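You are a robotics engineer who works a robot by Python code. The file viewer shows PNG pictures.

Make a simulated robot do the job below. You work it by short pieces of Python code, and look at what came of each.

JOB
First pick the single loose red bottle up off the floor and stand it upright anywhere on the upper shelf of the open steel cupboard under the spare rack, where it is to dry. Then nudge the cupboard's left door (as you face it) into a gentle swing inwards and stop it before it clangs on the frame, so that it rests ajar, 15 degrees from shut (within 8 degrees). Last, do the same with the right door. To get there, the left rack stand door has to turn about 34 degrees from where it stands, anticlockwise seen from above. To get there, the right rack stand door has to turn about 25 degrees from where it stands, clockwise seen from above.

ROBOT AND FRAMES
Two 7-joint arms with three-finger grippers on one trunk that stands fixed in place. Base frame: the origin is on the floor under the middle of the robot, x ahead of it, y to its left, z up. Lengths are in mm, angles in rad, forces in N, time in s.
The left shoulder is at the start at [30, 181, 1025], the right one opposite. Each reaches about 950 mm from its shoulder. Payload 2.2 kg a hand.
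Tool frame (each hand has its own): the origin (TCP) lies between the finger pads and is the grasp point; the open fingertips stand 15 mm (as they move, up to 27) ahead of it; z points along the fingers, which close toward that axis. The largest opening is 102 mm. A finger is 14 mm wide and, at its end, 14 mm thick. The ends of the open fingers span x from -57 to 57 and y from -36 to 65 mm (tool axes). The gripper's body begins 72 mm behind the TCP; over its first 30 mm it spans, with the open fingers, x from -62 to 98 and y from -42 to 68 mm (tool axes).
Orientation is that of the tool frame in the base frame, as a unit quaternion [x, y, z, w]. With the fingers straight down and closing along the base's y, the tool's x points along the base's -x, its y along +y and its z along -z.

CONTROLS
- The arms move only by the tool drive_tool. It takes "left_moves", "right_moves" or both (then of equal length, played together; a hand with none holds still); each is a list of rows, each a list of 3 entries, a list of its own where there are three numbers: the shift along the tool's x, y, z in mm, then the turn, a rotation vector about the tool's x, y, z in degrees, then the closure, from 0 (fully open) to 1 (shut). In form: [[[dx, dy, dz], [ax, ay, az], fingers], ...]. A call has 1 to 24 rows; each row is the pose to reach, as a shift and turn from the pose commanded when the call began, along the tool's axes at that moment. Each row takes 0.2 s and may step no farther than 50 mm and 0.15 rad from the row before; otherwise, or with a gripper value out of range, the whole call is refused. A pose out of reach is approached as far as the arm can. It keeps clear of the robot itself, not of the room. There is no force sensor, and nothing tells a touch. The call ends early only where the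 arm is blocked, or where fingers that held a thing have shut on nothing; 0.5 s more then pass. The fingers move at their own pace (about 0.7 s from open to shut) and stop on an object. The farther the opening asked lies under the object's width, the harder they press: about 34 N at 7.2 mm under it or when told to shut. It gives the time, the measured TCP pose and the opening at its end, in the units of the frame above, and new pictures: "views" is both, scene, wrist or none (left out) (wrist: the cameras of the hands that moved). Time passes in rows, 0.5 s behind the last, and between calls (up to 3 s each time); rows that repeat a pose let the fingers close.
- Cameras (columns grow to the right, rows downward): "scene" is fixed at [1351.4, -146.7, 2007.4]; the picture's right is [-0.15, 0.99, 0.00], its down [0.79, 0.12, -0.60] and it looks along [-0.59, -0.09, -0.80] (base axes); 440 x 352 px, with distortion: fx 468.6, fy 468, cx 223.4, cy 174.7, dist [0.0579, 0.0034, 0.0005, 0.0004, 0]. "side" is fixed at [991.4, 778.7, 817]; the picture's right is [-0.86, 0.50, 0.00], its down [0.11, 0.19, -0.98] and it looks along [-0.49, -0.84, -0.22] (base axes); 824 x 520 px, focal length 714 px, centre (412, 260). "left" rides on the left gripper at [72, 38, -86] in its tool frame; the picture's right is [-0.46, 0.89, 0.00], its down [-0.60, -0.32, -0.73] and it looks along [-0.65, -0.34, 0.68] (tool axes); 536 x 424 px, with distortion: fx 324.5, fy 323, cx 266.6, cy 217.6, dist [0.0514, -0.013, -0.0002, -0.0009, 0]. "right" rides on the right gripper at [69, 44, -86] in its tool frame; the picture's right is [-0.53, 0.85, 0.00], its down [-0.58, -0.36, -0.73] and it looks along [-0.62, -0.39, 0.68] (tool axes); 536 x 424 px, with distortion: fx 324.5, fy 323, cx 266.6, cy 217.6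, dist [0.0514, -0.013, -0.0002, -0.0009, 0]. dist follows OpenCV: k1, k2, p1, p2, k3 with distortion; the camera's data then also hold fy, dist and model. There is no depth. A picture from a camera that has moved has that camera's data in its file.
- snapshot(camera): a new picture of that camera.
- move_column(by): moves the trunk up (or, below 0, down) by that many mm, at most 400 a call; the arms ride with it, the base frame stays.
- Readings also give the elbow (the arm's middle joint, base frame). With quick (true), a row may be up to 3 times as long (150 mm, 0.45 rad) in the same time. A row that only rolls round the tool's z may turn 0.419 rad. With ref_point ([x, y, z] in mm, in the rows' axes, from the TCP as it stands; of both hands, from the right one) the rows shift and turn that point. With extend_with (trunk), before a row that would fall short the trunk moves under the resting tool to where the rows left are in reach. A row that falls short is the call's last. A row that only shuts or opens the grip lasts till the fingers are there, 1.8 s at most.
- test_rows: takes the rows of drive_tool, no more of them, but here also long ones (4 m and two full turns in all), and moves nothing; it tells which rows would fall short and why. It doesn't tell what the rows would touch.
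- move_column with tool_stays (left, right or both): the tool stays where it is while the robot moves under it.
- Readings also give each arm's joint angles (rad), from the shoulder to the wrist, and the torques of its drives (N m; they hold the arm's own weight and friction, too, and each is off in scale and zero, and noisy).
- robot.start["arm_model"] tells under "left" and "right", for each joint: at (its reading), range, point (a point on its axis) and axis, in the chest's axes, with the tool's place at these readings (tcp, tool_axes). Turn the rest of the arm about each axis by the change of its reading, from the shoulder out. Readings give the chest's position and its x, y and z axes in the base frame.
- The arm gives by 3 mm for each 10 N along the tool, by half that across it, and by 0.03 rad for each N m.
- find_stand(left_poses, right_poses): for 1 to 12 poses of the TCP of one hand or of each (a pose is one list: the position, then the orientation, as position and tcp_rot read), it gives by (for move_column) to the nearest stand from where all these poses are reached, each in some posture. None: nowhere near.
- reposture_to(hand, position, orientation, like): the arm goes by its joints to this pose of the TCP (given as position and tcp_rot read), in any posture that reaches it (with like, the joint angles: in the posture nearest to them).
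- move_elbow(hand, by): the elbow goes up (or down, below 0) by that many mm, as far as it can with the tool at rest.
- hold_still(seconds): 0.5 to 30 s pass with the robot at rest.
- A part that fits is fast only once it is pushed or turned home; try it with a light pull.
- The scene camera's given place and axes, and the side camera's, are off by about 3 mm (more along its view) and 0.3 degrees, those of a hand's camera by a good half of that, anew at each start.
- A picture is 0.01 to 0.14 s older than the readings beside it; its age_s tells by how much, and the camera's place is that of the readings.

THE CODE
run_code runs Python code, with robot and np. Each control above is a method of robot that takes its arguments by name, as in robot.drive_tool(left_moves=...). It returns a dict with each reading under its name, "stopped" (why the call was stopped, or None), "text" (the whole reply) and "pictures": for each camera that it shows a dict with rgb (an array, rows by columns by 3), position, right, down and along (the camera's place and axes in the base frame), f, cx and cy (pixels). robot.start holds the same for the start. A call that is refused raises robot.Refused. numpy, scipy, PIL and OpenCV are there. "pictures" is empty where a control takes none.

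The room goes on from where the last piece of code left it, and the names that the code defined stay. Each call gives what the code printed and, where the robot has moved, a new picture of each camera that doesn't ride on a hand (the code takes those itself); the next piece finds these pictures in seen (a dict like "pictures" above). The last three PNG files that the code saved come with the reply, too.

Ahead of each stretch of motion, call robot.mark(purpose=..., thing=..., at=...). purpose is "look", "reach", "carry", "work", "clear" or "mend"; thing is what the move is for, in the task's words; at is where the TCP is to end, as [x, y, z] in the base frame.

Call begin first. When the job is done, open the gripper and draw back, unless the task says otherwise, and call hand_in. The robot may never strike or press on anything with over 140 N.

Request:
begin()

```text
The code runs in /workdir/runs/start0.
time_s: 0.0
left_position: [490.8, -58.5, 681.8]
left_tcp_rot: [0.001, 1.0, -0.001, -0.001]
left_opening: 100.2
left_joint angles: [-0.382, 1.011, 0.213, 1.588, -0.641, 0.559, 0.969]
left_joint torques: [-5.09, -15.07, -9.5, -3.99, 0.2, 0.1, 0.22]
left_elbow: [350.1, 101.5, 1188.0]
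right_position: [40.1, -609.2, 765.4]
right_tcp_rot: [-0.001, 1.0, 0.001, -0.001]
right_opening: 99.9
right_joint angles: [1.552, 0.07, 0.428, 1.845, -0.014, 0.449, -1.541]
right_joint torques: [-0.08, -17.15, -13.42, -3.65, -0.08, 0.29, -0.01]
right_elbow: [33.6, -425.3, 1291.1]
trunk travel left (down, up): [-109.0, 431.0]
chest position: [1.5, -2.4, 1023.1]
chest axes: [[1.0, -0.0004, -0.0021], [0.0004, 1.0, 0.0022], [0.0021, -0.0022, 1.0]]
at 0 s; pictures: scene, side
```

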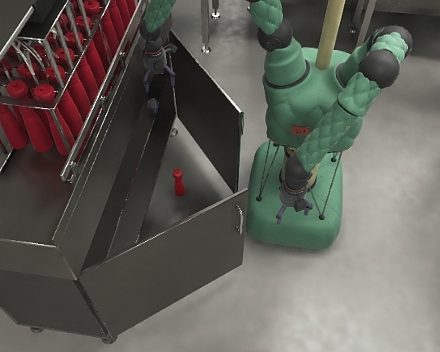

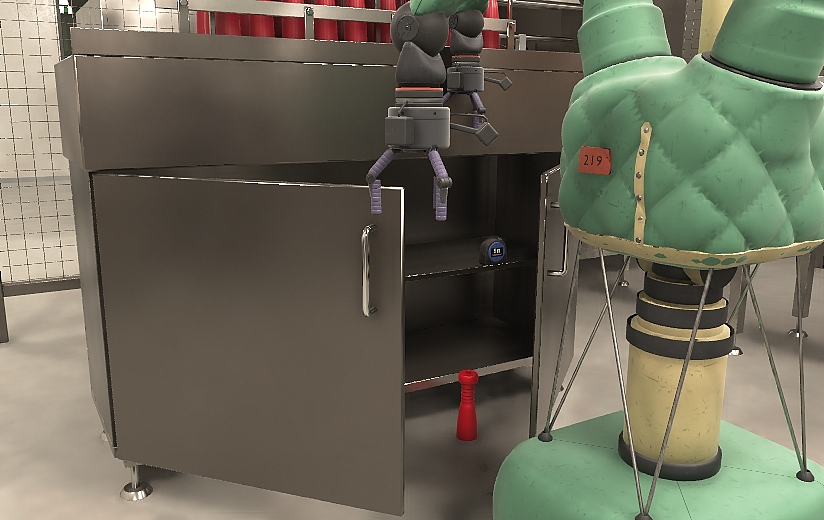

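```python
import numpy as np, cv2, json
from PIL import Image
print(robot.start.keys())
print(robot.start['text'])
print(json.dumps(robot.start['arm_model'],default=lambda o: np.array(o).tolist()))
P={}
for c in ['scene','side','left','right']:
    r=robot.snapshot(camera=c)
    P[c]=r['pictures'][c]
    print(c,{k:v for k,v in P[c].items() if k!='rgb'})
Image.fromarray(P['scene']['rgb']).resize((1320,1056),Image.BICUBIC).save('scene.png')
Image.fromarray(P['left']['rgb']).resize((1072,848),Image.BICUBIC).save('left.png')
Image.fromarray(P['right']['rgb']).resize((1072,848),Image.BICUBIC).save('right.png')
```

```text
dict_keys(['stopped', 'text', 'time_s', 'left_position', 'left_tcp_rot', 'left_opening', 'left_joint angles', 'left_joint torques', 'left_elbow', 'right_position', 'right_tcp_rot', 'right_opening', 'right_joint angles', 'right_joint torques', 'right_elbow', 'trunk travel left (down, up)', 'chest position', 'chest axes', 'pictures', 'arm_model'])
time_s: 0.0
left_position: [490.8, -58.5, 681.8]
left_tcp_rot: [0.001, 1.0, -0.001, -0.001]
left_opening: 100.2
left_joint angles: [-0.382, 1.011, 0.213, 1.588, -0.641, 0.559, 0.969]
left_joint torques: [-5.09, -15.07, -9.5, -3.99, 0.2, 0.1, 0.22]
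left_elbow: [350.1, 101.5, 1188.0]
right_position: [40.1, -609.2, 765.4]
right_tcp_rot: [-0.001, 1.0, 0.001, -0.001]
right_opening: 99.9
right_joint angles: [1.552, 0.07, 0.428, 1.845, -0.014, 0.449, -1.541]
right_joint torques: [-0.08, -17.15, -13.42, -3.65, -0.08, 0.29, -0.01]
right_elbow: [33.6, -425.3, 1291.1]
trunk travel left (down, up): [-109.0, 431.0]
chest position: [1.5, -2.4, 1023.1]
chest axes: [[1.0, -0.0004, -0.0021], [0.0004, 1.0, 0.0022], [0.0021, -0.0022, 1.0]]
{"left": {"at": [-0.38275, 1.0102, 0.21293, 1.58895, -0.64088, 0.55798, 0.96813], "range": [[-2.25147, 2.25147], [-1.46608, 2.05949], [-0.45379, 1.65806], [0.03491, 2.56563], [-2.86234, 2.86234], [-2.00713, 2.00713], [-3.00197, 3.00197]], "point": [[28.2, 125.7, -156.2], [27.9, 183.5, 1.0], [174.7, 162.2, 115.2], [349.9, 105.7, 166.2], [416.6, 48.7, 88.9], [487.6, -54.7, -109.9], [487.8, -55.0, -179.9]], "axis": [[-0.0019, 0.345, 0.9386], [0.3742, 0.8707, -0.3192], [0.3742, 0.8707, -0.3192], [0.3742, 0.8707, -0.3192], [-0.302, 0.4399, 0.8458], [0.8242, 0.5663, -0.0003], [-0.0025, 0.0041, 1.0]], "slides": [false, false, false, false, false, false, false], "tcp": [488.2, -55.6, -338.4], "tool_axes": [[-1.0, 0.0006, -0.0025], [0.0006, 1.0, -0.004], [0.0025, -0.0041, -1.0]]}, "right": {"at": [1.55142, 0.06981, 0.42708, 1.84464, -0.01326, 0.4489, -1.5406], "range": [[-2.25147, 2.25147], [-1.46608, 2.05949], [-0.45379, 1.65806], [0.03491, 2.56563], [-2.86234, 2.86234], [-2.00713, 2.00713], [-3.00197, 3.00197]], "point": [[28.2, -121.9, -155.7], [27.9, -179.0, 1.8], [27.8, -254.9, 172.9], [30.0, -420.1, 268.8], [32.2, -502.6, 185.9], [35.9, -605.3, -25.5], [36.1, -605.5, -95.5]], "axis": [[0.0019, 0.3408, -0.9401], [0.9998, 0.0182, 0.0087], [0.9998, 0.0182, 0.0087], [0.9998, 0.0182, 0.0087], [0.0158, -0.4368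, -0.8994], [0.9996, 0.0301, 0.0029], [0.003, -0.0033, -1.0]], "slides": [false, false, false, false, false, false, false], "tcp": [36.6, -606.1, -254.0], "tool_axes": [[-1.0, 0.0001, -0.003], [0.0001, 1.0, -0.0033], [0.003, -0.0033, -1.0]]}}
scene {'position': array([1351.4, -146.7, 2007.4]), 'right': array([-0.1544,  0.988 ,  0.    ]), 'down': array([ 0.7932,  0.124 , -0.5962]), 'along': array([-0.5891, -0.0921, -0.8028]), 'f': 468.6, 'cx': 223.4, 'cy': 174.7, 'fy': 468.0, 'dist': array([0.0579, 0.0034, 0.0005, 0.0004, 0.    ]), 'model': 'radial', 'age_s': 0.102}
side {'position': array([991.4, 778.7, 817. ]), 'right': array([-0.865 ,  0.5018,  0.    ]), 'down': array([ 0.1081,  0.1863, -0.9765]), 'along': array([-0.49  , -0.8447, -0.2154]), 'f': 714.3, 'cx': 412.0, 'cy': 260.0, 'age_s': 0.096}
left {'position': array([418.7, -21.4, 768.9]), 'right': array([4.655e-01, 8.851e-01, 5.000e-04]), 'down': array([ 0.605 , -0.3186,  0.7298]), 'along': array([ 0.6461, -0.3394, -0.6837]), 'f': 324.5, 'cx': 266.6, 'cy': 217.6, 'fy': 323.0, 'dist': array([ 0.0514, -0.013 , -0.0002, -0.0009,  0.    ]), 'model': 'radial', 'age_s': 0.11}
right {'position': array([ -29.6, -566.7,  851.3]), 'right': array([5.346e-01, 8.451e-01, 7.000e-04]), 'down': array([ 0.5776, -0.3659,  0.7297]), 'along': array([ 0.617 , -0.3897, -0.6837]), 'f': 324.5, 'cx': 266.6, 'cy': 217.6, 'fy': 323.0, 'dist': array([ 0.0514, -0.013 , -0.0002, -0.0009,  0.    ]), 'model': 'radial', 'age_s': 0.089}
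at 0 s; pictures: scene.png, left.png, right.png
```

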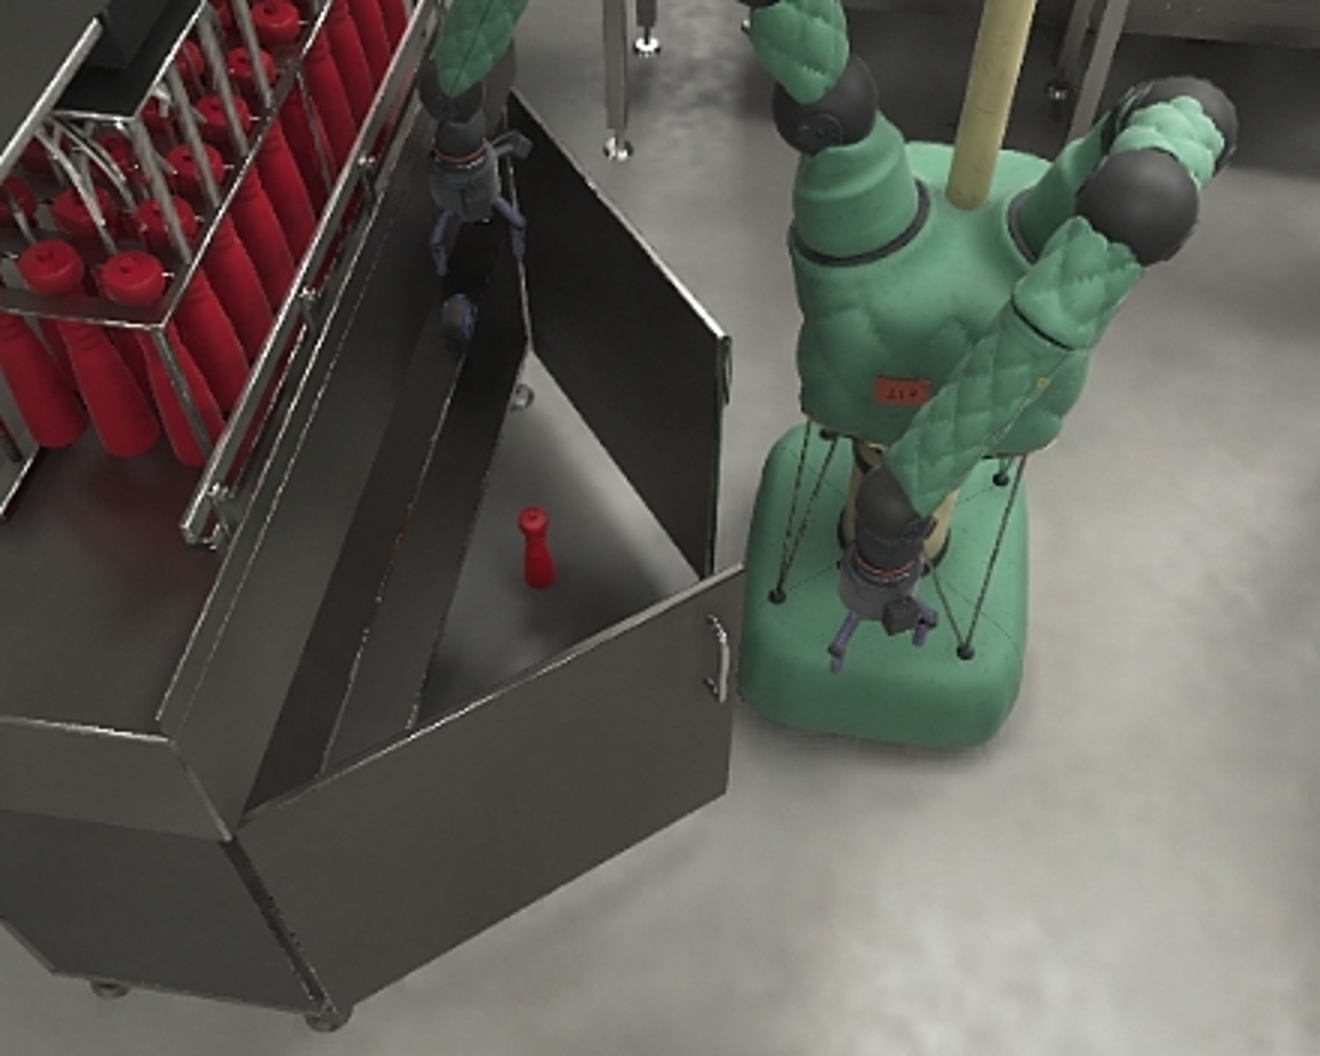

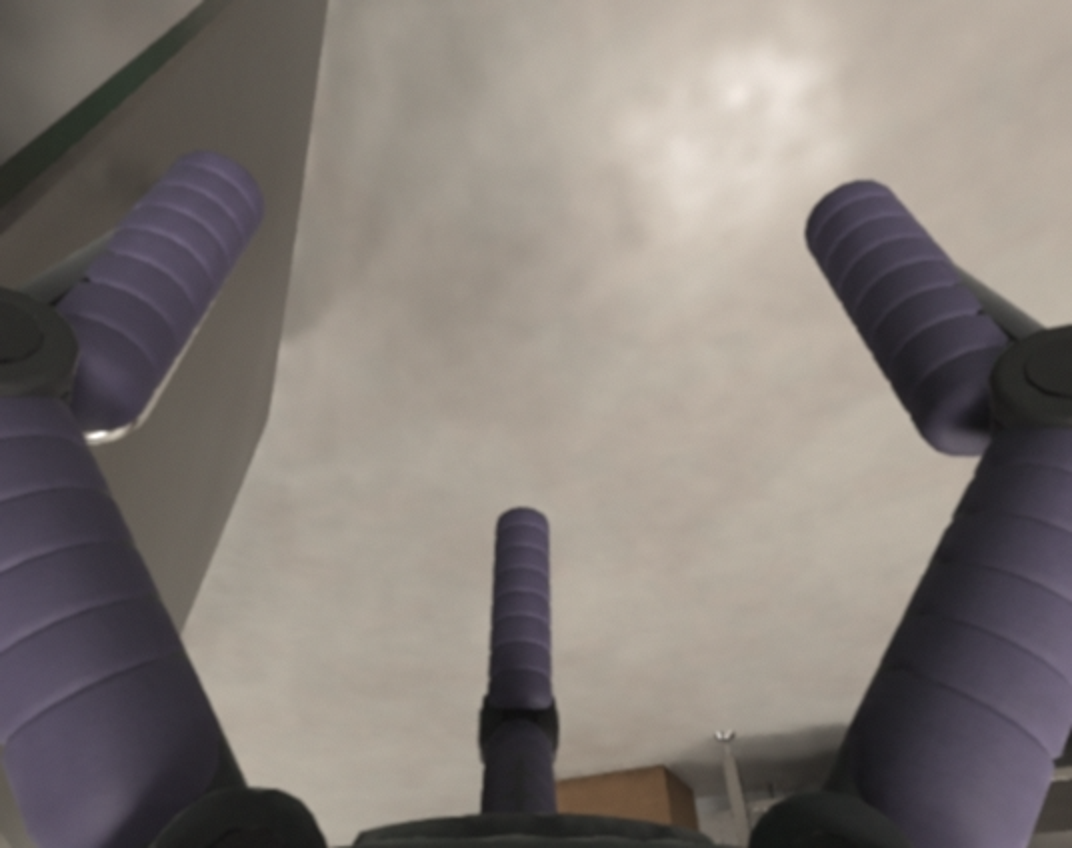

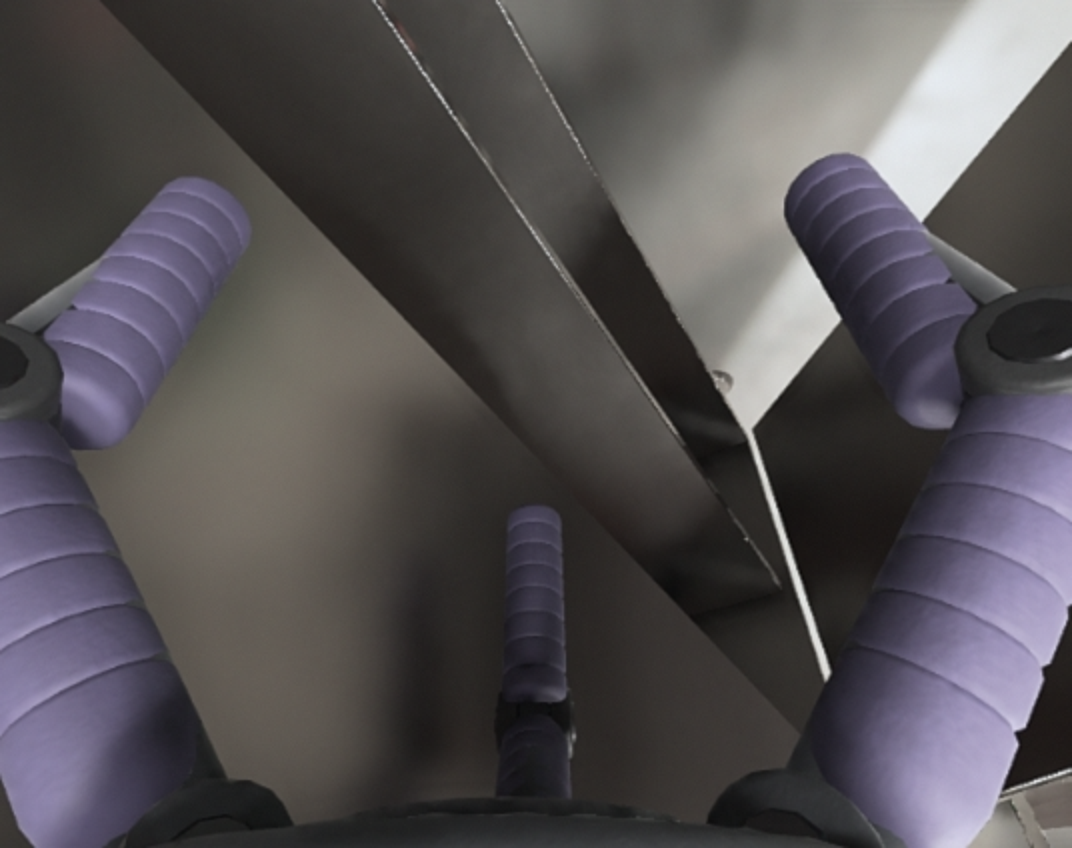

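```python
from scipy.spatial.transform import Rotation as R
def ray(p,u,v):
    fx=p['f'];fy=p.get('fy',fx)
    K=np.array([[fx,0,p['cx']],[0,fy,p['cy']],[0,0,1.]])
    d=np.array(p.get('dist',np.zeros(5)),float)
    x=cv2.undistortPoints(np.array([[[u,v]]],float),K,d)[0,0]
    w=x[0]*np.array(p['right'])+x[1]*np.array(p['down'])+np.array(p['along'])
    return np.array(p['position'],float),w/np.linalg.norm(w)
def proj(p,X):
    X=np.atleast_2d(np.array(X,float))-p['position']
    c=np.stack([X@p['right'],X@p['down'],X@p['along']],1)
    fx=p['f'];fy=p.get('fy',fx)
    K=np.array([[fx,0,p['cx']],[0,fy,p['cy']],[0,0,1.]])
    d=np.array(p.get('dist',np.zeros(5)),float)
    return cv2.projectPoints(c,np.zeros(3),np.zeros(3),K,d)[0][:,0]
def atz(p,u,v,z):
    o,d=ray(p,u,v);return o+d*(z-o[2])/d[2]
def tri(*obs):
    A=np.zeros((3,3));b=np.zeros(3);rs=[]
    for p,u,v in obs:
        o,d=ray(p,u,v);M=np.eye(3)-np.outer(d,d);A+=M;b+=M@o;rs.append((o,M))
    X=np.linalg.solve(A,b)
    return X.round(1),[round(float(np.linalg.norm(M@(X-o))),1) for o,M in rs]
def crop(p,x0,y0,x1,y1,s,name,gain=1.0,gamma=1.0,grid=10):
    im=p['rgb'][y0:y1,x0:x1].astype(float)/255
    im=(np.clip(im*gain,0,1)**gamma*255).astype(np.uint8)
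    im=cv2.resize(im,None,fx=s,fy=s,interpolation=cv2.INTER_CUBIC)
    if grid:
      for x in range((x0//grid+1)*grid,x1,grid):
        X=int((x-x0+0.5)*s);cv2.line(im,(X,0),(X,8),(255,255,0),1);cv2.putText(im,str(x),(X-12,20),0,0.4,(255,255,0),1)
      for y in range((y0//grid+1)*grid,y1,grid):
        Y=int((y-y0+0.5)*s);cv2.line(im,(0,Y),(8,Y),(255,255,0),1);cv2.putText(im,str(y),(10,Y+4),0,0.4,(255,255,0),1)
    Image.fromarray(im).save(name)
crop(P['side'],340,130,620,460,4,'a.png',gamma=0.6,grid=20)
crop(P['scene'],120,10,270,230,6,'b.png',gamma=0.7,grid=10)
crop(P['side'],40,0,440,520,2,'c.png',gamma=0.7,grid=20)
```

```text
at 0 s; pictures: a.png, b.png, c.png
```

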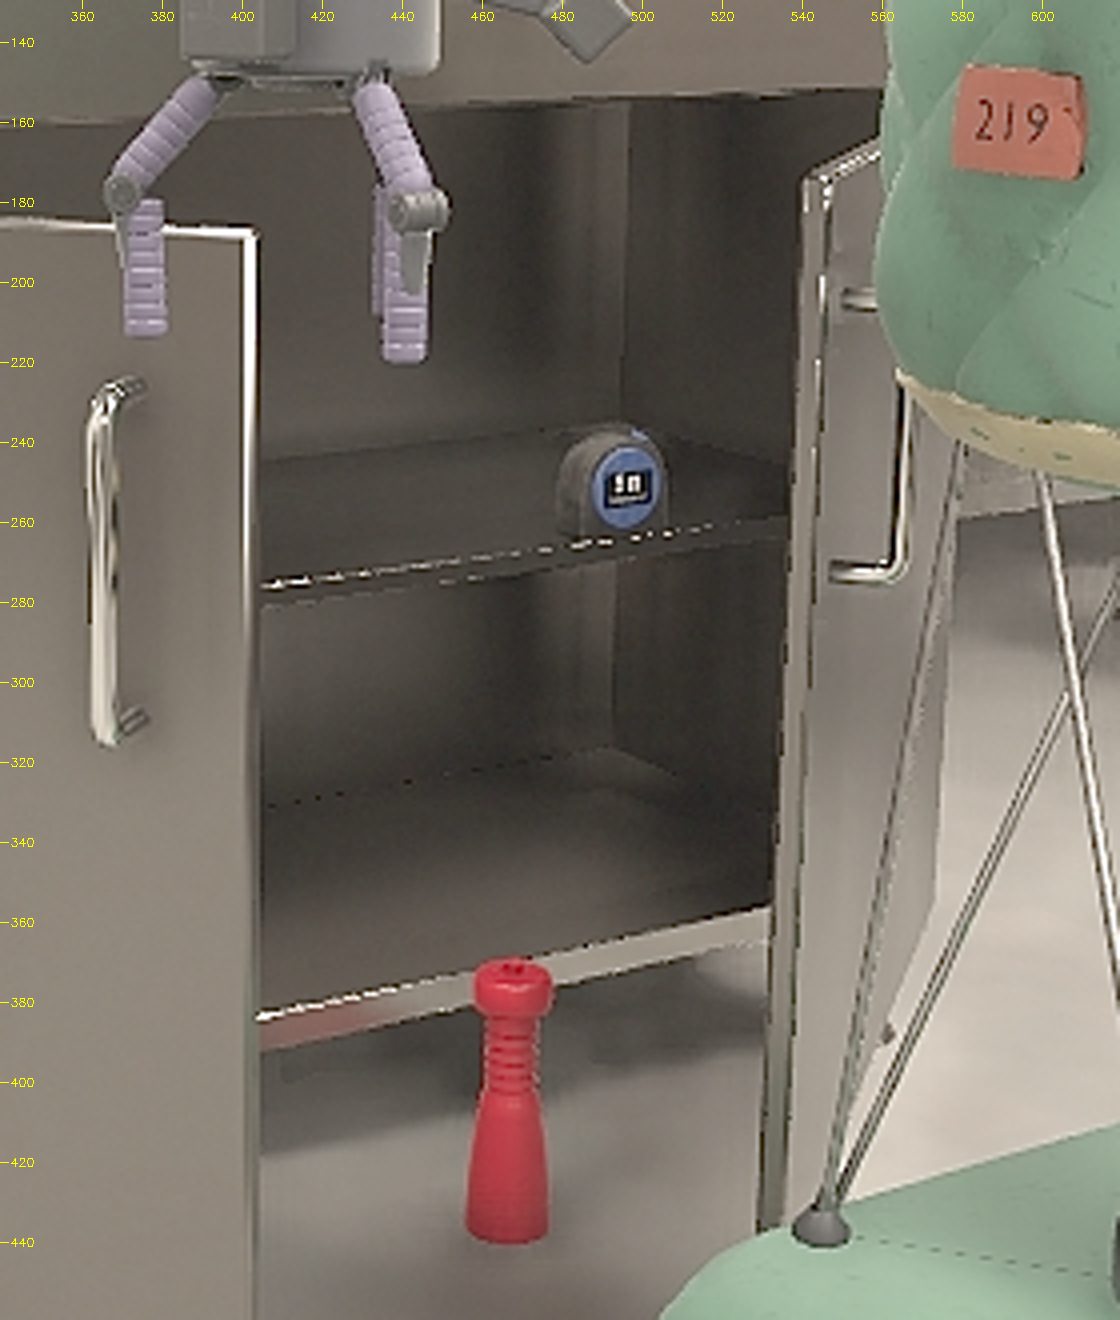

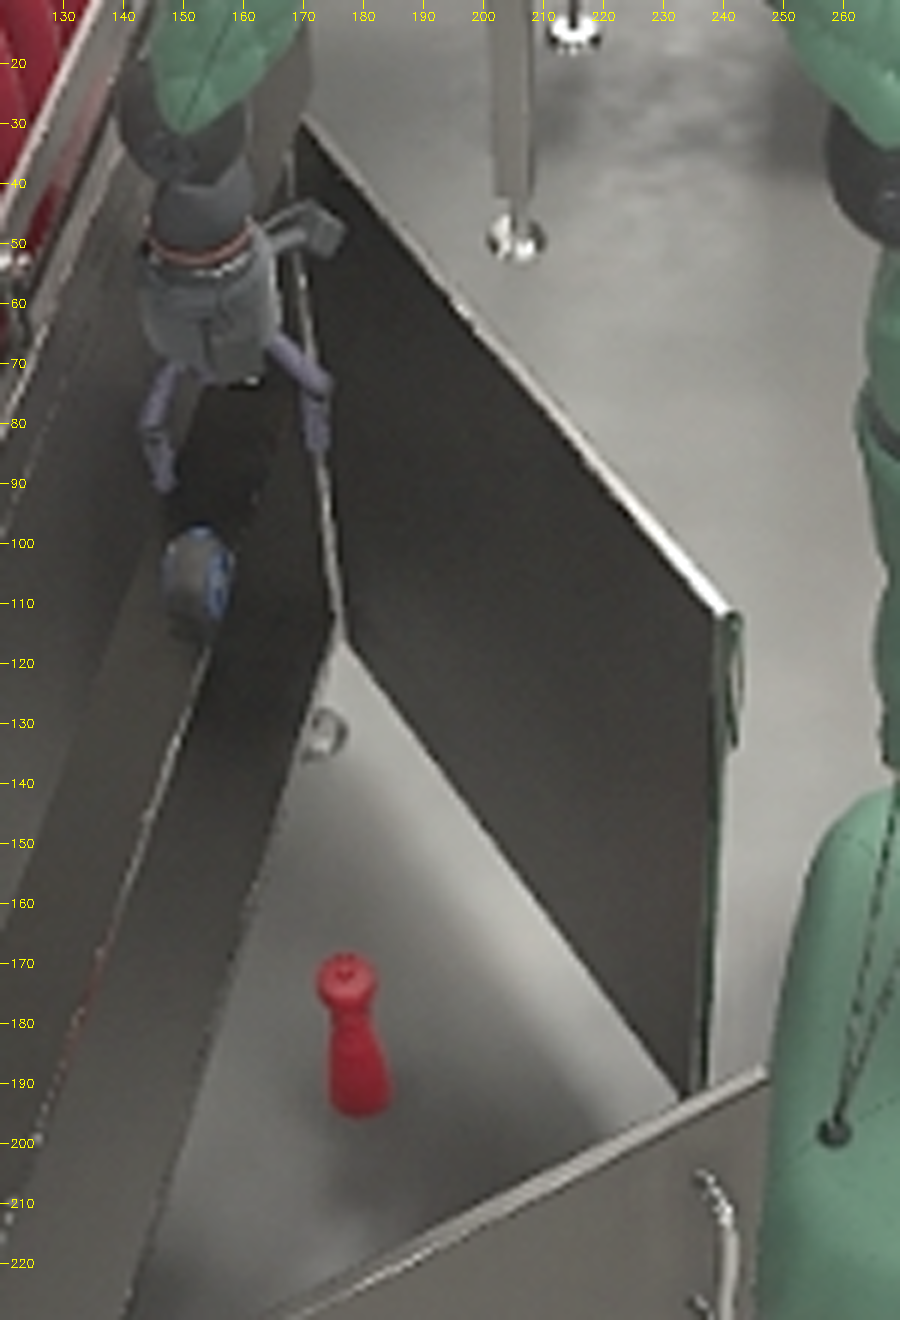

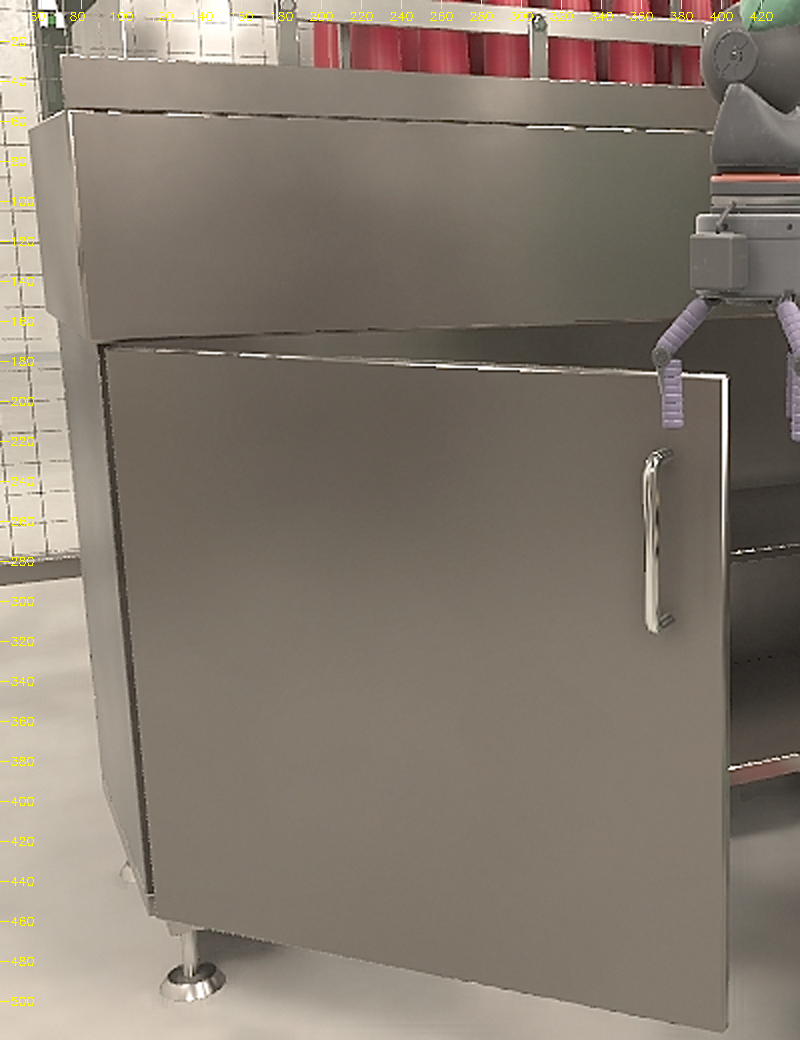

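```python
S,D,RC,LC=P['scene'],P['side'],P['right'],P['left']
fa=lambda X,Y:(D,X/4+340-.5,Y/4+130-.5)
fb=lambda X,Y:(S,X/6+120-.5,Y/6+10-.5)
fc=lambda X,Y:(D,X/2+40-.5,Y/2-.5)
fs=lambda X,Y:(S,X/3-.5,Y/3-.5)
fr=lambda X,Y:(RC,X/2-.5,Y/2-.5)
print('bottle top',tri(fa(513,968),fb(346,972)))
print('bottle base',tri(fa(507,1228),fb(359,1094)), atz(*fa(507,1228),0),atz(*fb(359,1094),0))
print('L door free top',tri(fa(250,234),fb(765,1075)))
print('L door free bottom',tri(fc(726,1031),fs(725,793)))
print('L door hinge top',tri(fc(106,347),fs(240,828)))
print('L door hinge bottom',tri(fc(155,914),fs(334,1012)))
print('R door free top',tri(fa(818,182),fb(727,612)))
print('R door hinge bottom',tri(fr(752,430),fb(345,640)))
print('tape top',tri(fa(615,425),fb(195,550)))
print('apron bottom corner',tri(fc(92,341),fs(229,838)))
print('apron top corner',tri(fc(72,111),fs(168,740)))
print('foot',tri(fc(192,985),fs(327,1014)))
print('foot R',tri(fr(722,380),fb(322,733)))
print('L handle top',tri(fa(130,388),fb(705,1178)),tri(fa(135,718),fb(697,1305)))
crop(P['scene'],0,160,260,352,5,'a.png',gamma=0.7,grid=10)
crop(P['side'],380,0,620,180,5,'b.png',gamma=0.7,grid=10)
```

```text
bottle top (array([  32.2, -585.5,  173.9]), [9.1, 9.1])
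bottle base (array([  32.5, -587.6,   -0.8]), [8.4, 8.4]) [  45.06465237 -581.90766276    0.        ] [ 2.32898189e+01 -5.85923718e+02 -2.27373675e-13]
L door free top (array([ 432.5, -210.2,  685.9]), [3.7, 3.7])
L door free bottom (array([ 432.9, -212. ,  106. ]), [3.3, 3.3])
L door hinge top (array([ 831.4, -664.9,  691.7]), [6.6, 6.6])
L door hinge bottom (array([ 832.9, -680.8,  113.6]), [8.6, 8.6])
R door free top (array([  75.3, -282.5,  684.8]), [7.2, 7.2])
R door hinge bottom (array([ 135.7, -553.5,  697. ]), [36.2, 36.2])
tape top (array([-127.7, -712.5,  477.8]), [6.9, 6.9])
apron bottom corner (array([ 843.6, -670. ,  696.8]), [5.2, 5.2])
apron top corner (array([ 842.6, -672.1,  901.4]), [3.9, 3.9])
foot (array([ 802.4, -721.6,    1.9]), [5.2, 5.2])
foot R (array([ 166.4, -564.9,  638.7]), [34.1, 34.1])
L handle top (array([ 470. , -239. ,  623.8]), [6.0, 6.0]) (array([ 471.4, -239.5,  483.8]), [3.8, 3.8])
at 0 s; pictures: a.png, b.png
```

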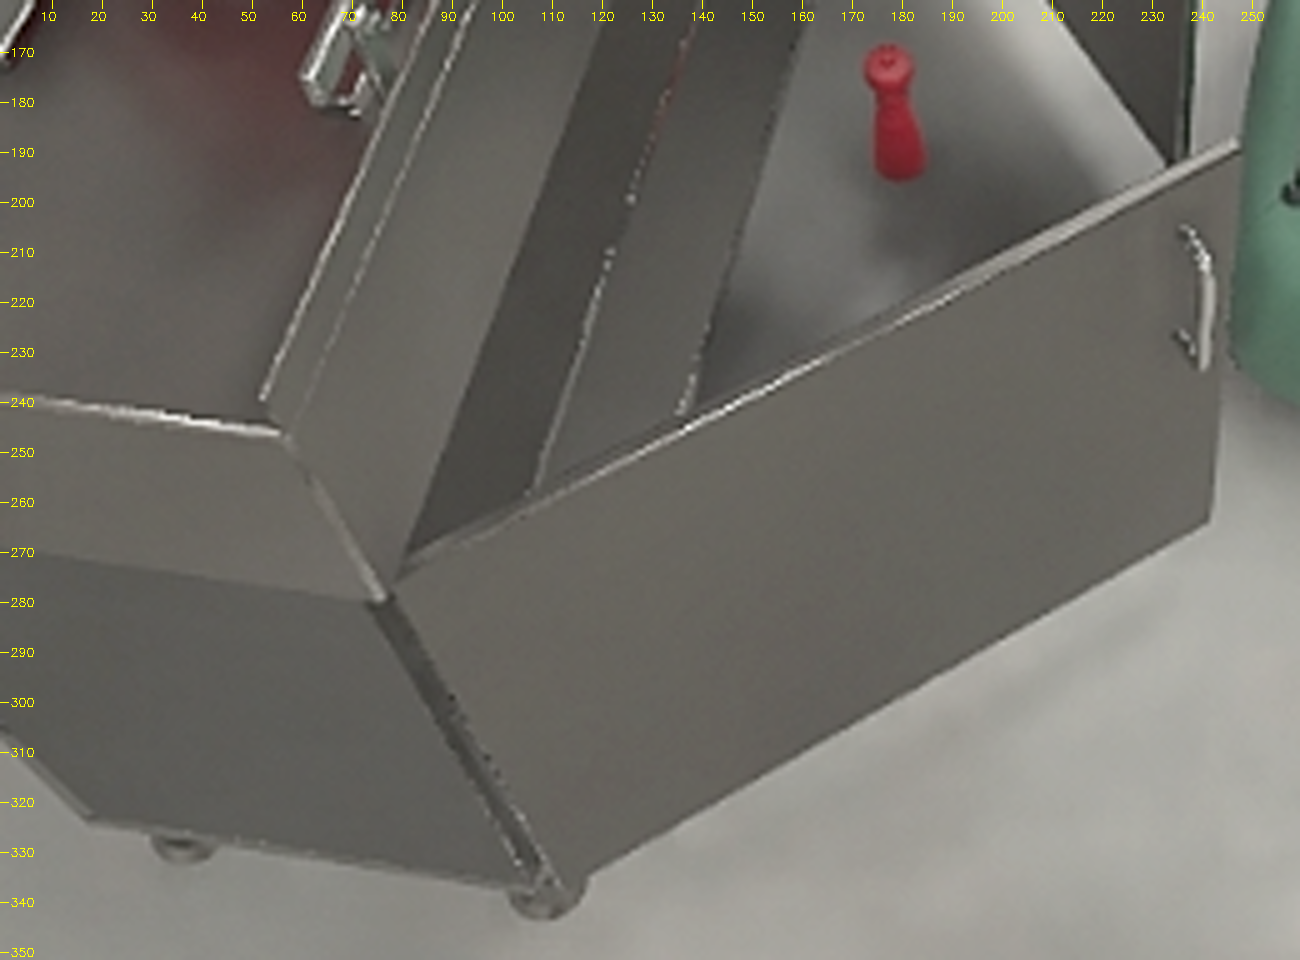

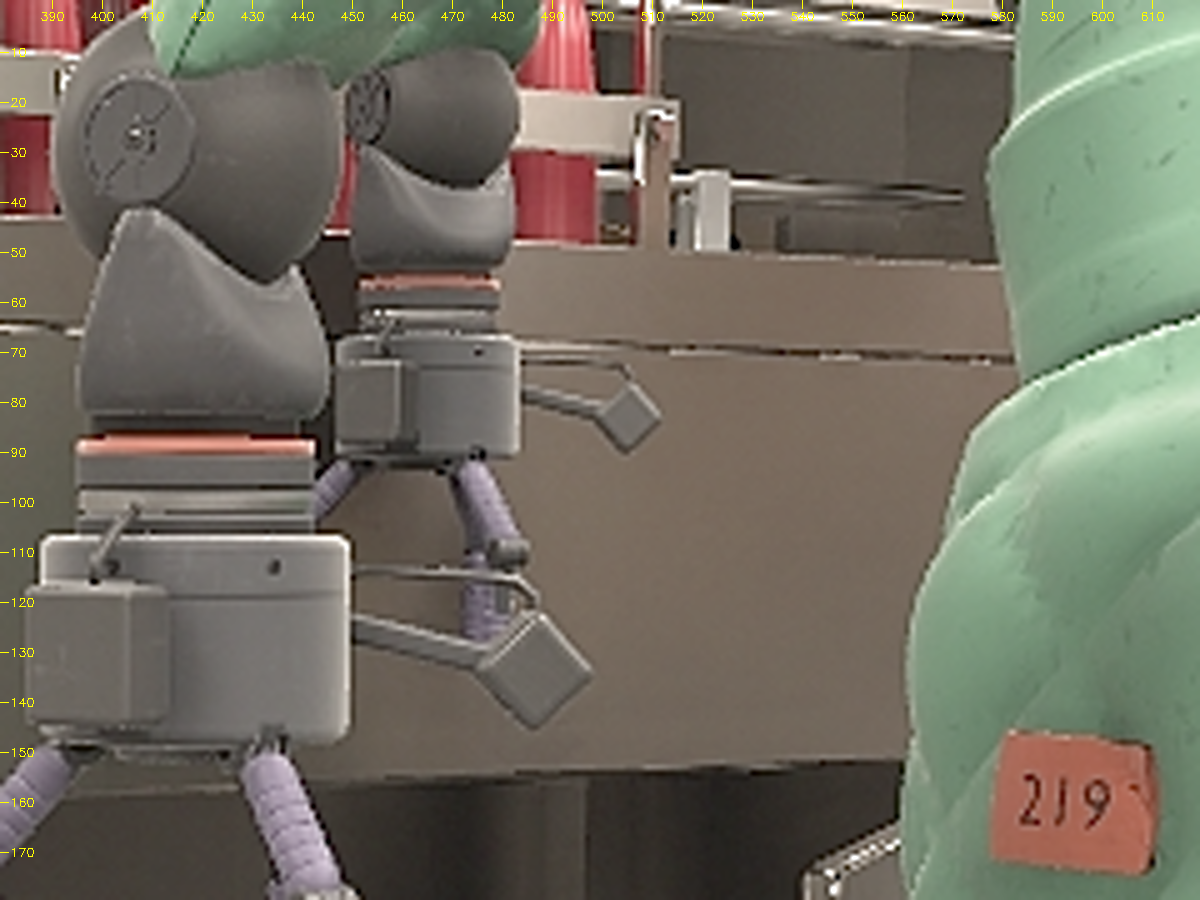

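```python
def avg(c,n=8):
    ps=[robot.snapshot(camera=c)['pictures'][c] for i in range(n)]
    p=dict(ps[-1]);p['rgb']=np.mean([q['rgb'].astype(float) for q in ps],0).round().astype(np.uint8);return p
for c in ['scene','side','left','right']: P[c]=avg(c)
S,D,RC,LC=P['scene'],P['side'],P['right'],P['left']
st=robot.start
def tips(r,h):
    Rm=R.from_quat(r[h+'_tcp_rot']).as_matrix();p=np.array(r[h+'_position']);rr=r[h+'_opening']/2+7
    return np.array([p+Rm@np.array([rr*np.cos(a),rr*np.sin(a),15]) for a in np.radians([90,210,330])])
for h in ['left','right']:
    T=tips(st,h);print(h,T.round(1));print(proj(S,T).round(1));print(proj(D,T).round(1));print(proj(P[h],T).round(1))
def cropm(p,x0,y0,x1,y1,s,pts=(),lines=(),gamma=0.7,grid=10):
    crop(p,x0,y0,x1,y1,s,'/tmp/t.bmp',gamma=gamma,grid=grid)
    im=np.array(Image.open('/tmp/t.bmp'))
    f=lambda q:(int((q[0]-x0+.5)*s),int((q[1]-y0+.5)*s))
    if len(pts):
        for q in proj(p,pts): cv2.drawMarker(im,f(q),(0,255,255),cv2.MARKER_CROSS,8,1)
    for L in lines:
        Q=proj(p,L)
        for a,b in zip(Q[:-1],Q[1:]): cv2.line(im,f(a),f(b),(0,255,0),1,cv2.LINE_AA)
    return im
TT=np.vstack([tips(st,'left'),tips(st,'right'),LC['position'],RC['position']])
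Image.fromarray(np.hstack([cropm(S,130,35,190,115,10,TT),cropm(S,265,160,325,240,10,TT)])).save('a.png')
Image.fromarray(cropm(D,355,60,525,230,7,TT)).save('b.png')
Image.fromarray(np.hstack([cropm(D,445,360,490,450,12),cropm(S,160,160,200,205,24)])).save('c.png')
```

```text
left [[490.9  -1.4 666.7]
 [540.2 -87.2 666.8]
 [441.3 -87.  667. ]]
[[306.1 215. ]
 [279.2 224.1]
 [281.7 199.4]]
[[443.6 219.8]
 [380.  214. ]
 [440.7 208.7]]
[[420.2 106.2]
 [263.3 255.3]
 [119.1  94.7]]
right [[  40.  -552.2  750.5]
 [  89.4 -637.5  750.2]
 [  -9.2 -637.7  750.4]]
[[172.2  86.7]
 [147.6  93.2]
 [153.7  75.8]]
[[481.1 132.8]
 [442.  132. ]
 [477.  131.1]]
[[419.7  98.1]
 [273.7 257.4]
 [118.1 110. ]]
at 0 s; pictures: a.png, b.png, c.png
```

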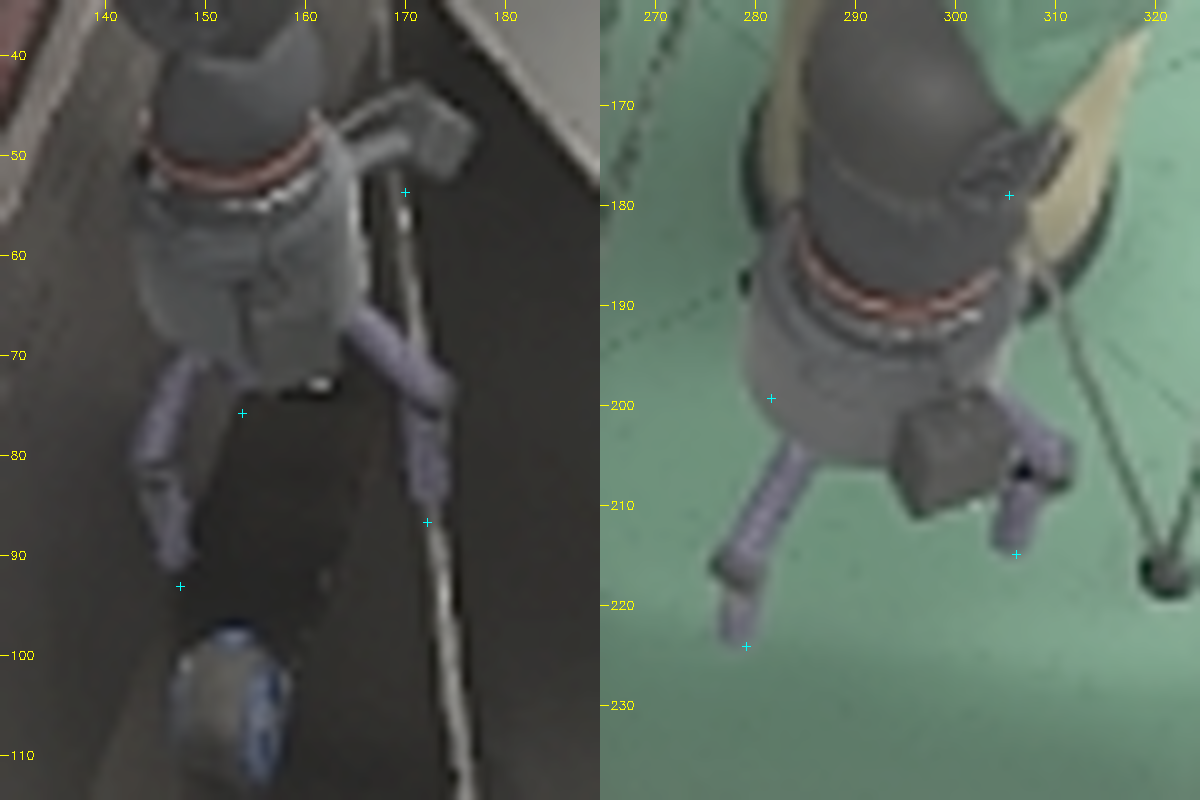

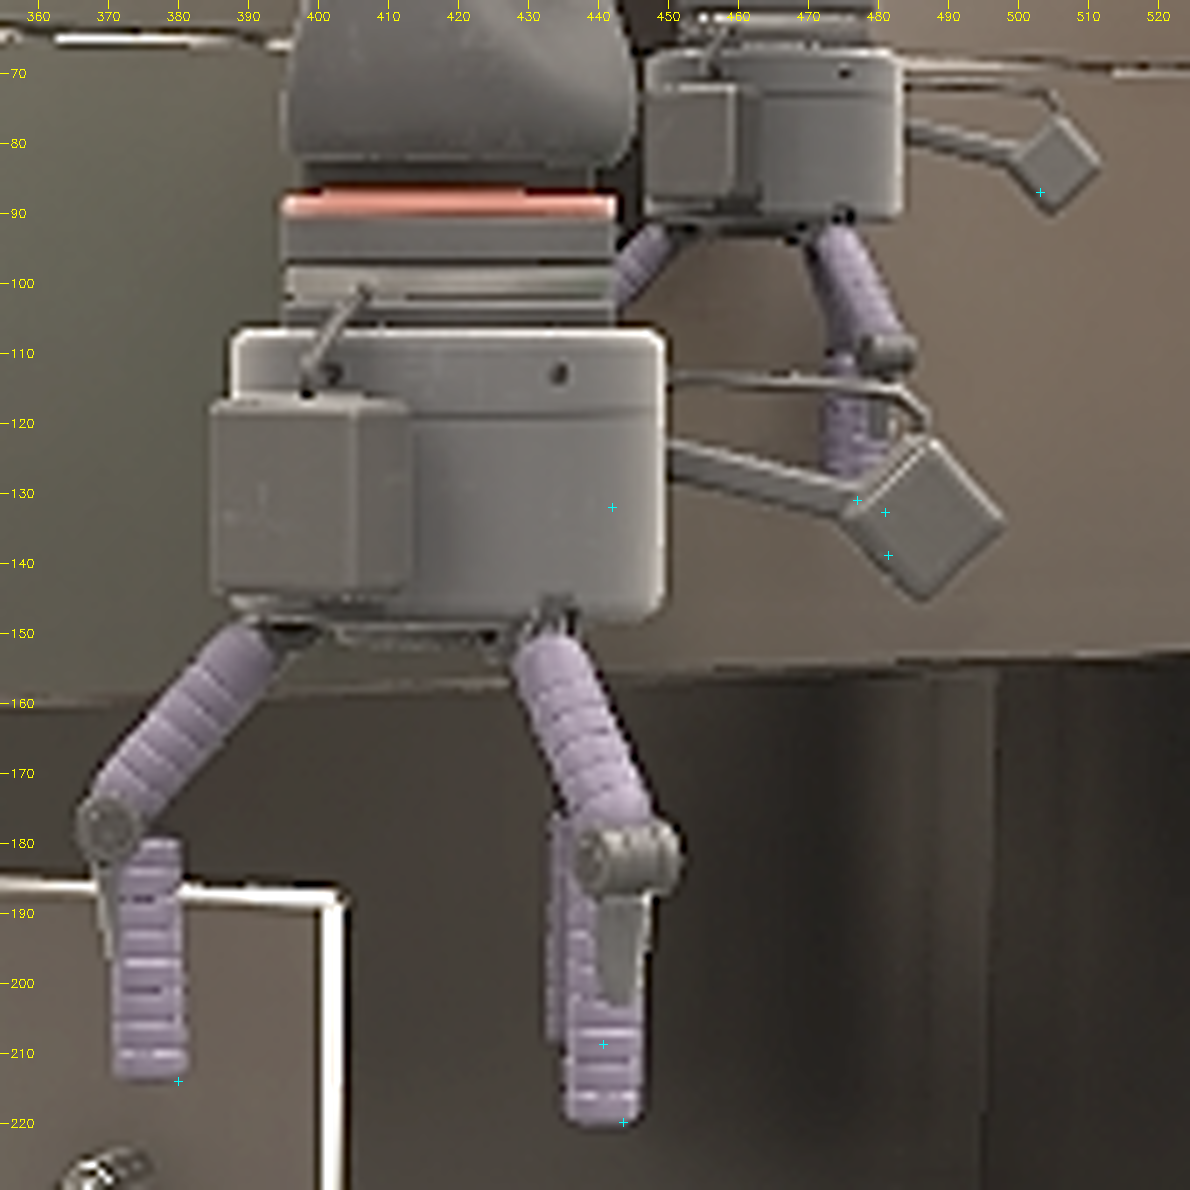

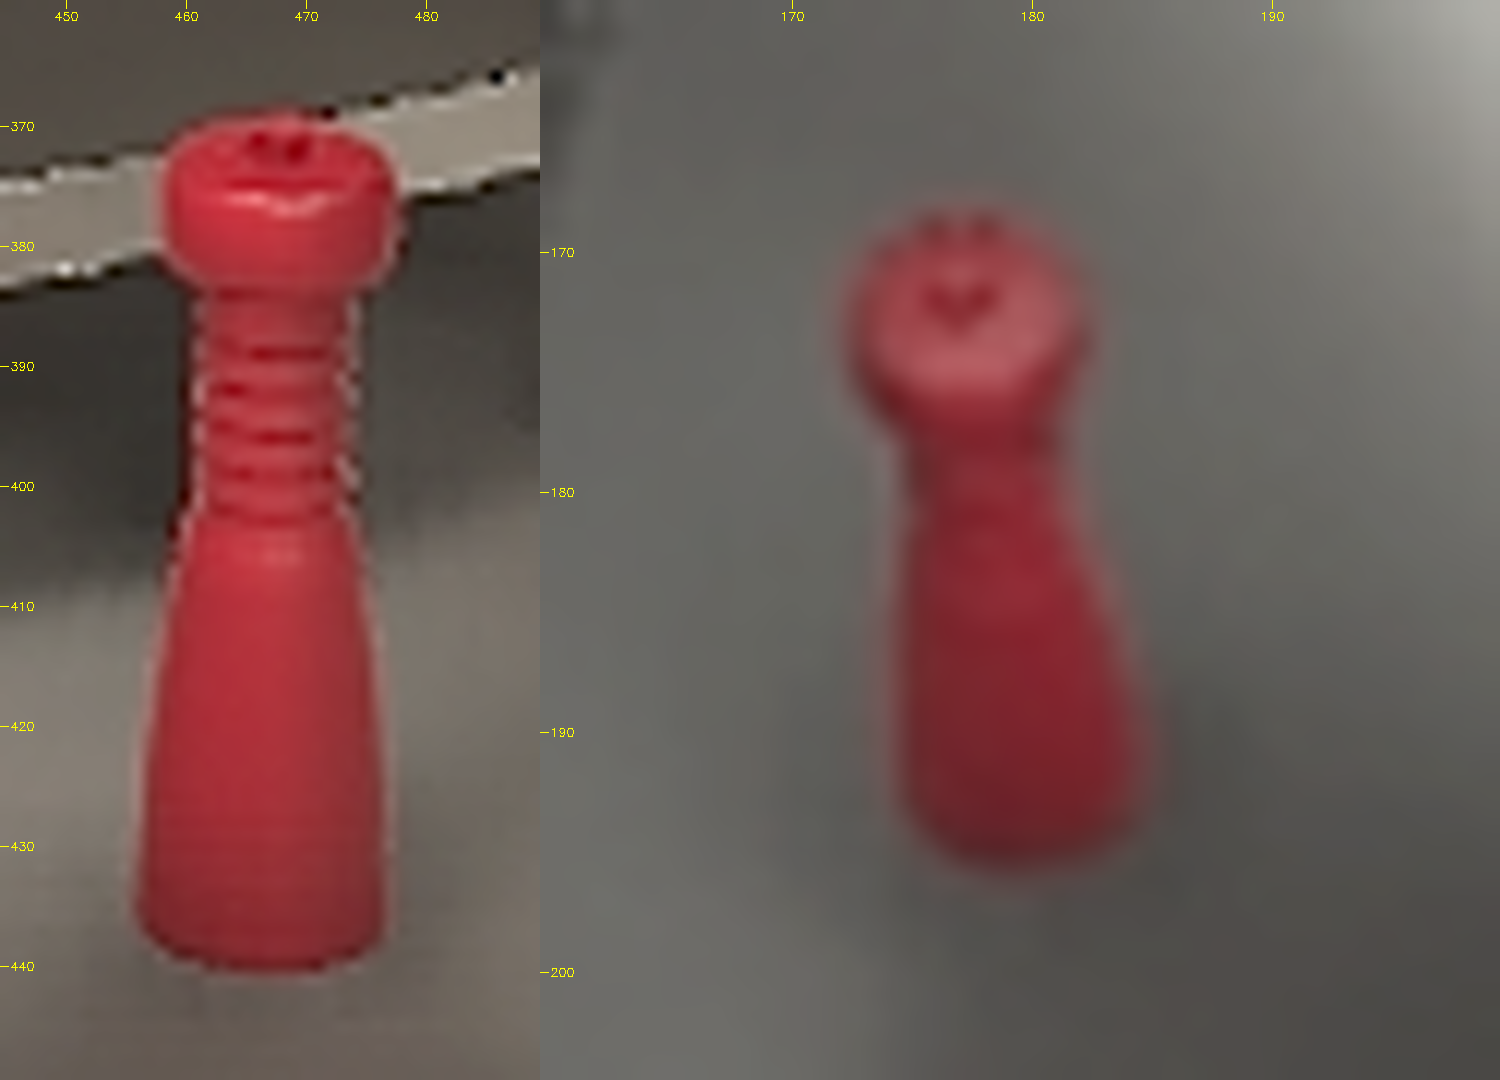

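```python
from scipy.optimize import least_squares
def adj(p,x):
    q=dict(p);Rm=R.from_rotvec(np.radians(x[:3])).as_matrix()
    for k in['right','down','along']:q[k]=Rm@p[k]
    q['position']=p['position']+x[3:6];return q
names=dict(psi=0,va=-672,za=697,zt=900,vs=-700,zs=408,vb=-690,zb=125,bx=32,by=-587,bh=174,Lx=432,Ly=-211,zdt=688,zdb=106,Rx=75,Ry=-282,hLx=832,hLy=-670,ua=843,hRx=-390,hRy=-675,tx=-127,ty=-712,tz=478)
keys=list(names)
fa=lambda X,Y:('D',X/4+340-.5,Y/4+130-.5)
fb=lambda X,Y:('S',X/6+120-.5,Y/6+10-.5)
fc=lambda X,Y:('D',X/2+40-.5,Y/2-.5)
fd=lambda X,Y:('S',X/5-.5,Y/5+160-.5)
fe=lambda X,Y:('D',X/5+380-.5,Y/5-.5)
fr=lambda X,Y:('R',X/2-.5,Y/2-.5)
fl=lambda X,Y:('L',X/2-.5,Y/2-.5)
TL,TR=tips(st,'left'),tips(st,'right')
def res(x,show=False):
    C={'S':adj(S,x[0:6]),'D':adj(D,x[6:12]),'R':adj(RC,x[12:18])}
    g=dict(zip(keys,x[18:]));Rz=R.from_euler('z',g['psi'],degrees=True).as_matrix()
    W=lambda u,v,z:Rz@np.array([u,v+680,z])-[0,680,0]
    r=[x[0:3]/.3,x[3:6]/3.5,x[6:9]/.3,x[9:12]/3.5,x[12:15]/.2,x[15:18]/2]
    def pt(X,o,s=.7,n=''):
        e=proj(C[o[0]],X)[0]-o[1:];r.append(e/s)
        if show:print(n,o[0],e.round(1))
    def ln(A,B,os,s=.7,n=''):
        es=[]
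        for o in os:
            c,d=ray(C[o[0]],*o[1:]);nn=np.cross(A-c,B-c);nn/=np.linalg.norm(nn);es.append(nn@d*C[o[0]]['f'])
        r.append(np.array(es)/s)
        if show:print(n,np.round(es,1))
    pt(TL[0],('D',440.7,219.2));pt(TL[1],('D',375.9,213.1));pt(TL[0],('S',305.3,213.6));pt(TL[1],('S',278.3,222.6))
    pt(TR[0],('S',172.3,84.2));pt(TR[1],('S',146.9,90.6))
    for h,u,v in[('left',418.5,125),('right',465.1,78)]:
        p=np.array(st[h+'_position']);ln(p,p-100*R.from_quat(st[h+'_tcp_rot']).as_matrix()[:,2],[('D',u,v)],.5,'axis')
    pt([g['bx'],g['by'],g['bh']],('D',467.8,372.2),n='btop');pt([g['bx'],g['by'],g['bh']],('S',177.1,172.2))
    pt([g['bx'],g['by'],1],('D',466.2,435.7),n='bbase');pt([g['bx'],g['by'],1],('S',179.5,191.9))
    pt([g['Lx'],g['Ly'],g['zdt']],fa(250,234),n='Ltop');pt([g['Lx'],g['Ly'],g['zdt']],fb(768,1078))
    pt([g['Lx'],g['Ly'],g['zdb']],fc(724,1031),n='Lbot');pt([g['Lx'],g['Ly'],g['zdb']],fd(1211,520))
    pt([g['hLx'],g['hLy'],g['zdt']],fc(106,347),n='hL');pt([g['hLx'],g['hLy'],g['zdb']],fc(155,914));pt([g['hLx'],g['hLy'],g['zdt']],fd(398,583),1.2)
    pt([g['Rx'],g['Ry'],g['zdt']],fa(816,180),n='Rtop');pt([g['Rx'],g['Ry'],g['zdt']],fb(727,612))
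    pt([g['hRx'],g['hRy'],g['zdt']],fb(300,120))
    pt([g['tx'],g['ty'],g['tz']],fa(615,425),2);pt([g['tx'],g['ty'],g['tz']],fb(195,550),2)
    pt(W(g['ua'],g['va'],g['za']),fc(92,341),n='apron');pt(W(g['ua'],g['va'],g['za']),fd(383,601))
    pt(W(g['ua'],g['va'],g['zt']),fc(72,111));pt(W(g['ua'],g['va'],g['zt']),fd(286,437))
    ln(W(0,g['va'],g['za']),W(500,g['va'],g['za']),[fc(600,321),fe(600,775),fe(890,760),fd(600,2),fd(410,540),fr(101,0),fr(400,313),fr(690,618),fr(795,727)],n='apron bottom')
    ln(W(0,g['va'],g['zt']),W(500,g['va'],g['zt']),[fc(600,128),fe(700,349),fe(1000,358),fd(465,20)],n='apron top')
    ln(W(0,g['vs'],g['zs']),W(500,g['vs'],g['zs']),[fa(275,584),fa(660,535),fd(688,30),fd(607,265),fd(540,475),fr(378,2),fr(530,228),fr(670,425)],n='shelf')
    ln(W(0,g['vb'],g['zb']),W(500,g['vb'],g['zb']),[fa(265,1017),fa(765,908),fd(803,5),fd(683,410),fr(500,2),fr(590,165)],n='bottom')
    return np.concatenate(r)
x0=np.r_[np.zeros(18),list(names.values())]
sol=least_squares(res,x0);res(sol.x,True)
sd=np.sqrt(np.diag(np.linalg.inv(sol.jac.T@sol.jac)))
print(sol.x[:18].round(2));G=dict(zip(keys,sol.x[18:]));print({k:(round(v,1),round(s,1)) for (k,v),s in zip(G.items(),sd[18:])})
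XS,XD=sol.x[:6],sol.x[6:12]
S2,D2,RC2=adj(S,XS),adj(D,XD),adj(RC,sol.x[12:18])
print('shelf back',atz(D2,*fa(265,463)[1:],G['zs']),atz(D2,*fa(620,420)[1:],G['zs']))
```

```text
D [-0.6  0.1]
 D [ 0.6 -0. ]
 S [ 0.  -0.3]
 S [ 0.1 -0.2]
 S [-0.6  0.3]
 S [0.  0.3]
axis [-0.1]
axis [-0.1]
btop D [-0.  -0.1]
 S [0.1 0.2]
bbase D [ 0.  -0.2]
 S [ 0.2 -0.1]
Ltop D [0.  0.1]
 S [ 0.5 -0.1]
Lbot D [-0.5 -0.4]
 S [ 0.5 -0.5]
hL D [-0.4  0.3]
 D [0.8 0.5]
 S [-1.5  0.7]
Rtop D [ 0.4 -0.6]
 S [-0.5  0.9]
 S [0. 0.]
 D [ 0. -0.]
 S [-0.  0.]
apron D [0.2 0. ]
 S [ 0.4 -0.4]
 D [-0.5 -0.6]
 S [0.4 0. ]
apron bottom [ 0.2 -0.4  0.4  1.2 -0.5 -0.2 -0.1  0.3 -0.1]
apron top [ 0.   0.4  0.6 -0.5]
shelf [ 0.2 -0.2 -0.2  0.  -0.8  0.   0.9 -0.7]
bottom [-0.   0.   0.5 -0.2 -0.4  0.3]
[ 0.21 -0.22  0.07 -1.4  -0.6  -1.17  0.25  0.27 -0.13 -1.78  0.21  0.24
  0.03  0.02  0.02 -0.   -0.48  0.66]
{'psi': (np.float64(-0.1), np.float64(0.1)), 'va': (np.float64(-664.3), np.float64(1.9)), 'za': (np.float64(690.1), np.float64(1.5)), 'zt': (np.float64(895.2), np.float64(1.6)), 'vs': (np.float64(-702.8), np.float64(2.1)), 'zs': (np.float64(397.4), np.float64(2.2)), 'vb': (np.float64(-687.9), np.float64(2.6)), 'zb': (np.float64(121.9), np.float64(2.7)), 'bx': (np.float64(35.9), np.float64(2.2)), 'by': (np.float64(-577.0), np.float64(2.7)), 'bh': (np.float64(169.4), np.float64(2.2)), 'Lx': (np.float64(434.9), np.float64(1.5)), 'Ly': (np.float64(-202.1), np.float64(2.0)), 'zdt': (np.float64(683.4), np.float64(1.1)), 'zdb': (np.float64(109.2), np.float64(2.1)), 'Rx': (np.float64(80.3), np.float64(2.6)), 'Ry': (np.float64(-277.5), np.float64(2.7)), 'hLx': (np.float64(832.4), np.float64(1.7)), 'hLy': (np.float64(-667.0), np.float64(3.5)), 'ua': (np.float64(843.0), np.float64(1.6)), 'hRx': (np.float64(-377.3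), np.float64(5.8)), 'hRy': (np.float64(-661.3), np.float64(3.9)), 'tx': (np.float64(-125.6), np.float64(9.9)), 'ty': (np.float64(-705.8), np.float64(10.6)), 'tz': (np.float64(474.3), np.float64(6.5))}
shelf back [  -51.10095776 -1037.8389659    397.4057205 ] [ -392.20372698 -1054.45921125   397.4057205 ]
at 0 s; pictures: none, as the robot has not moved
```

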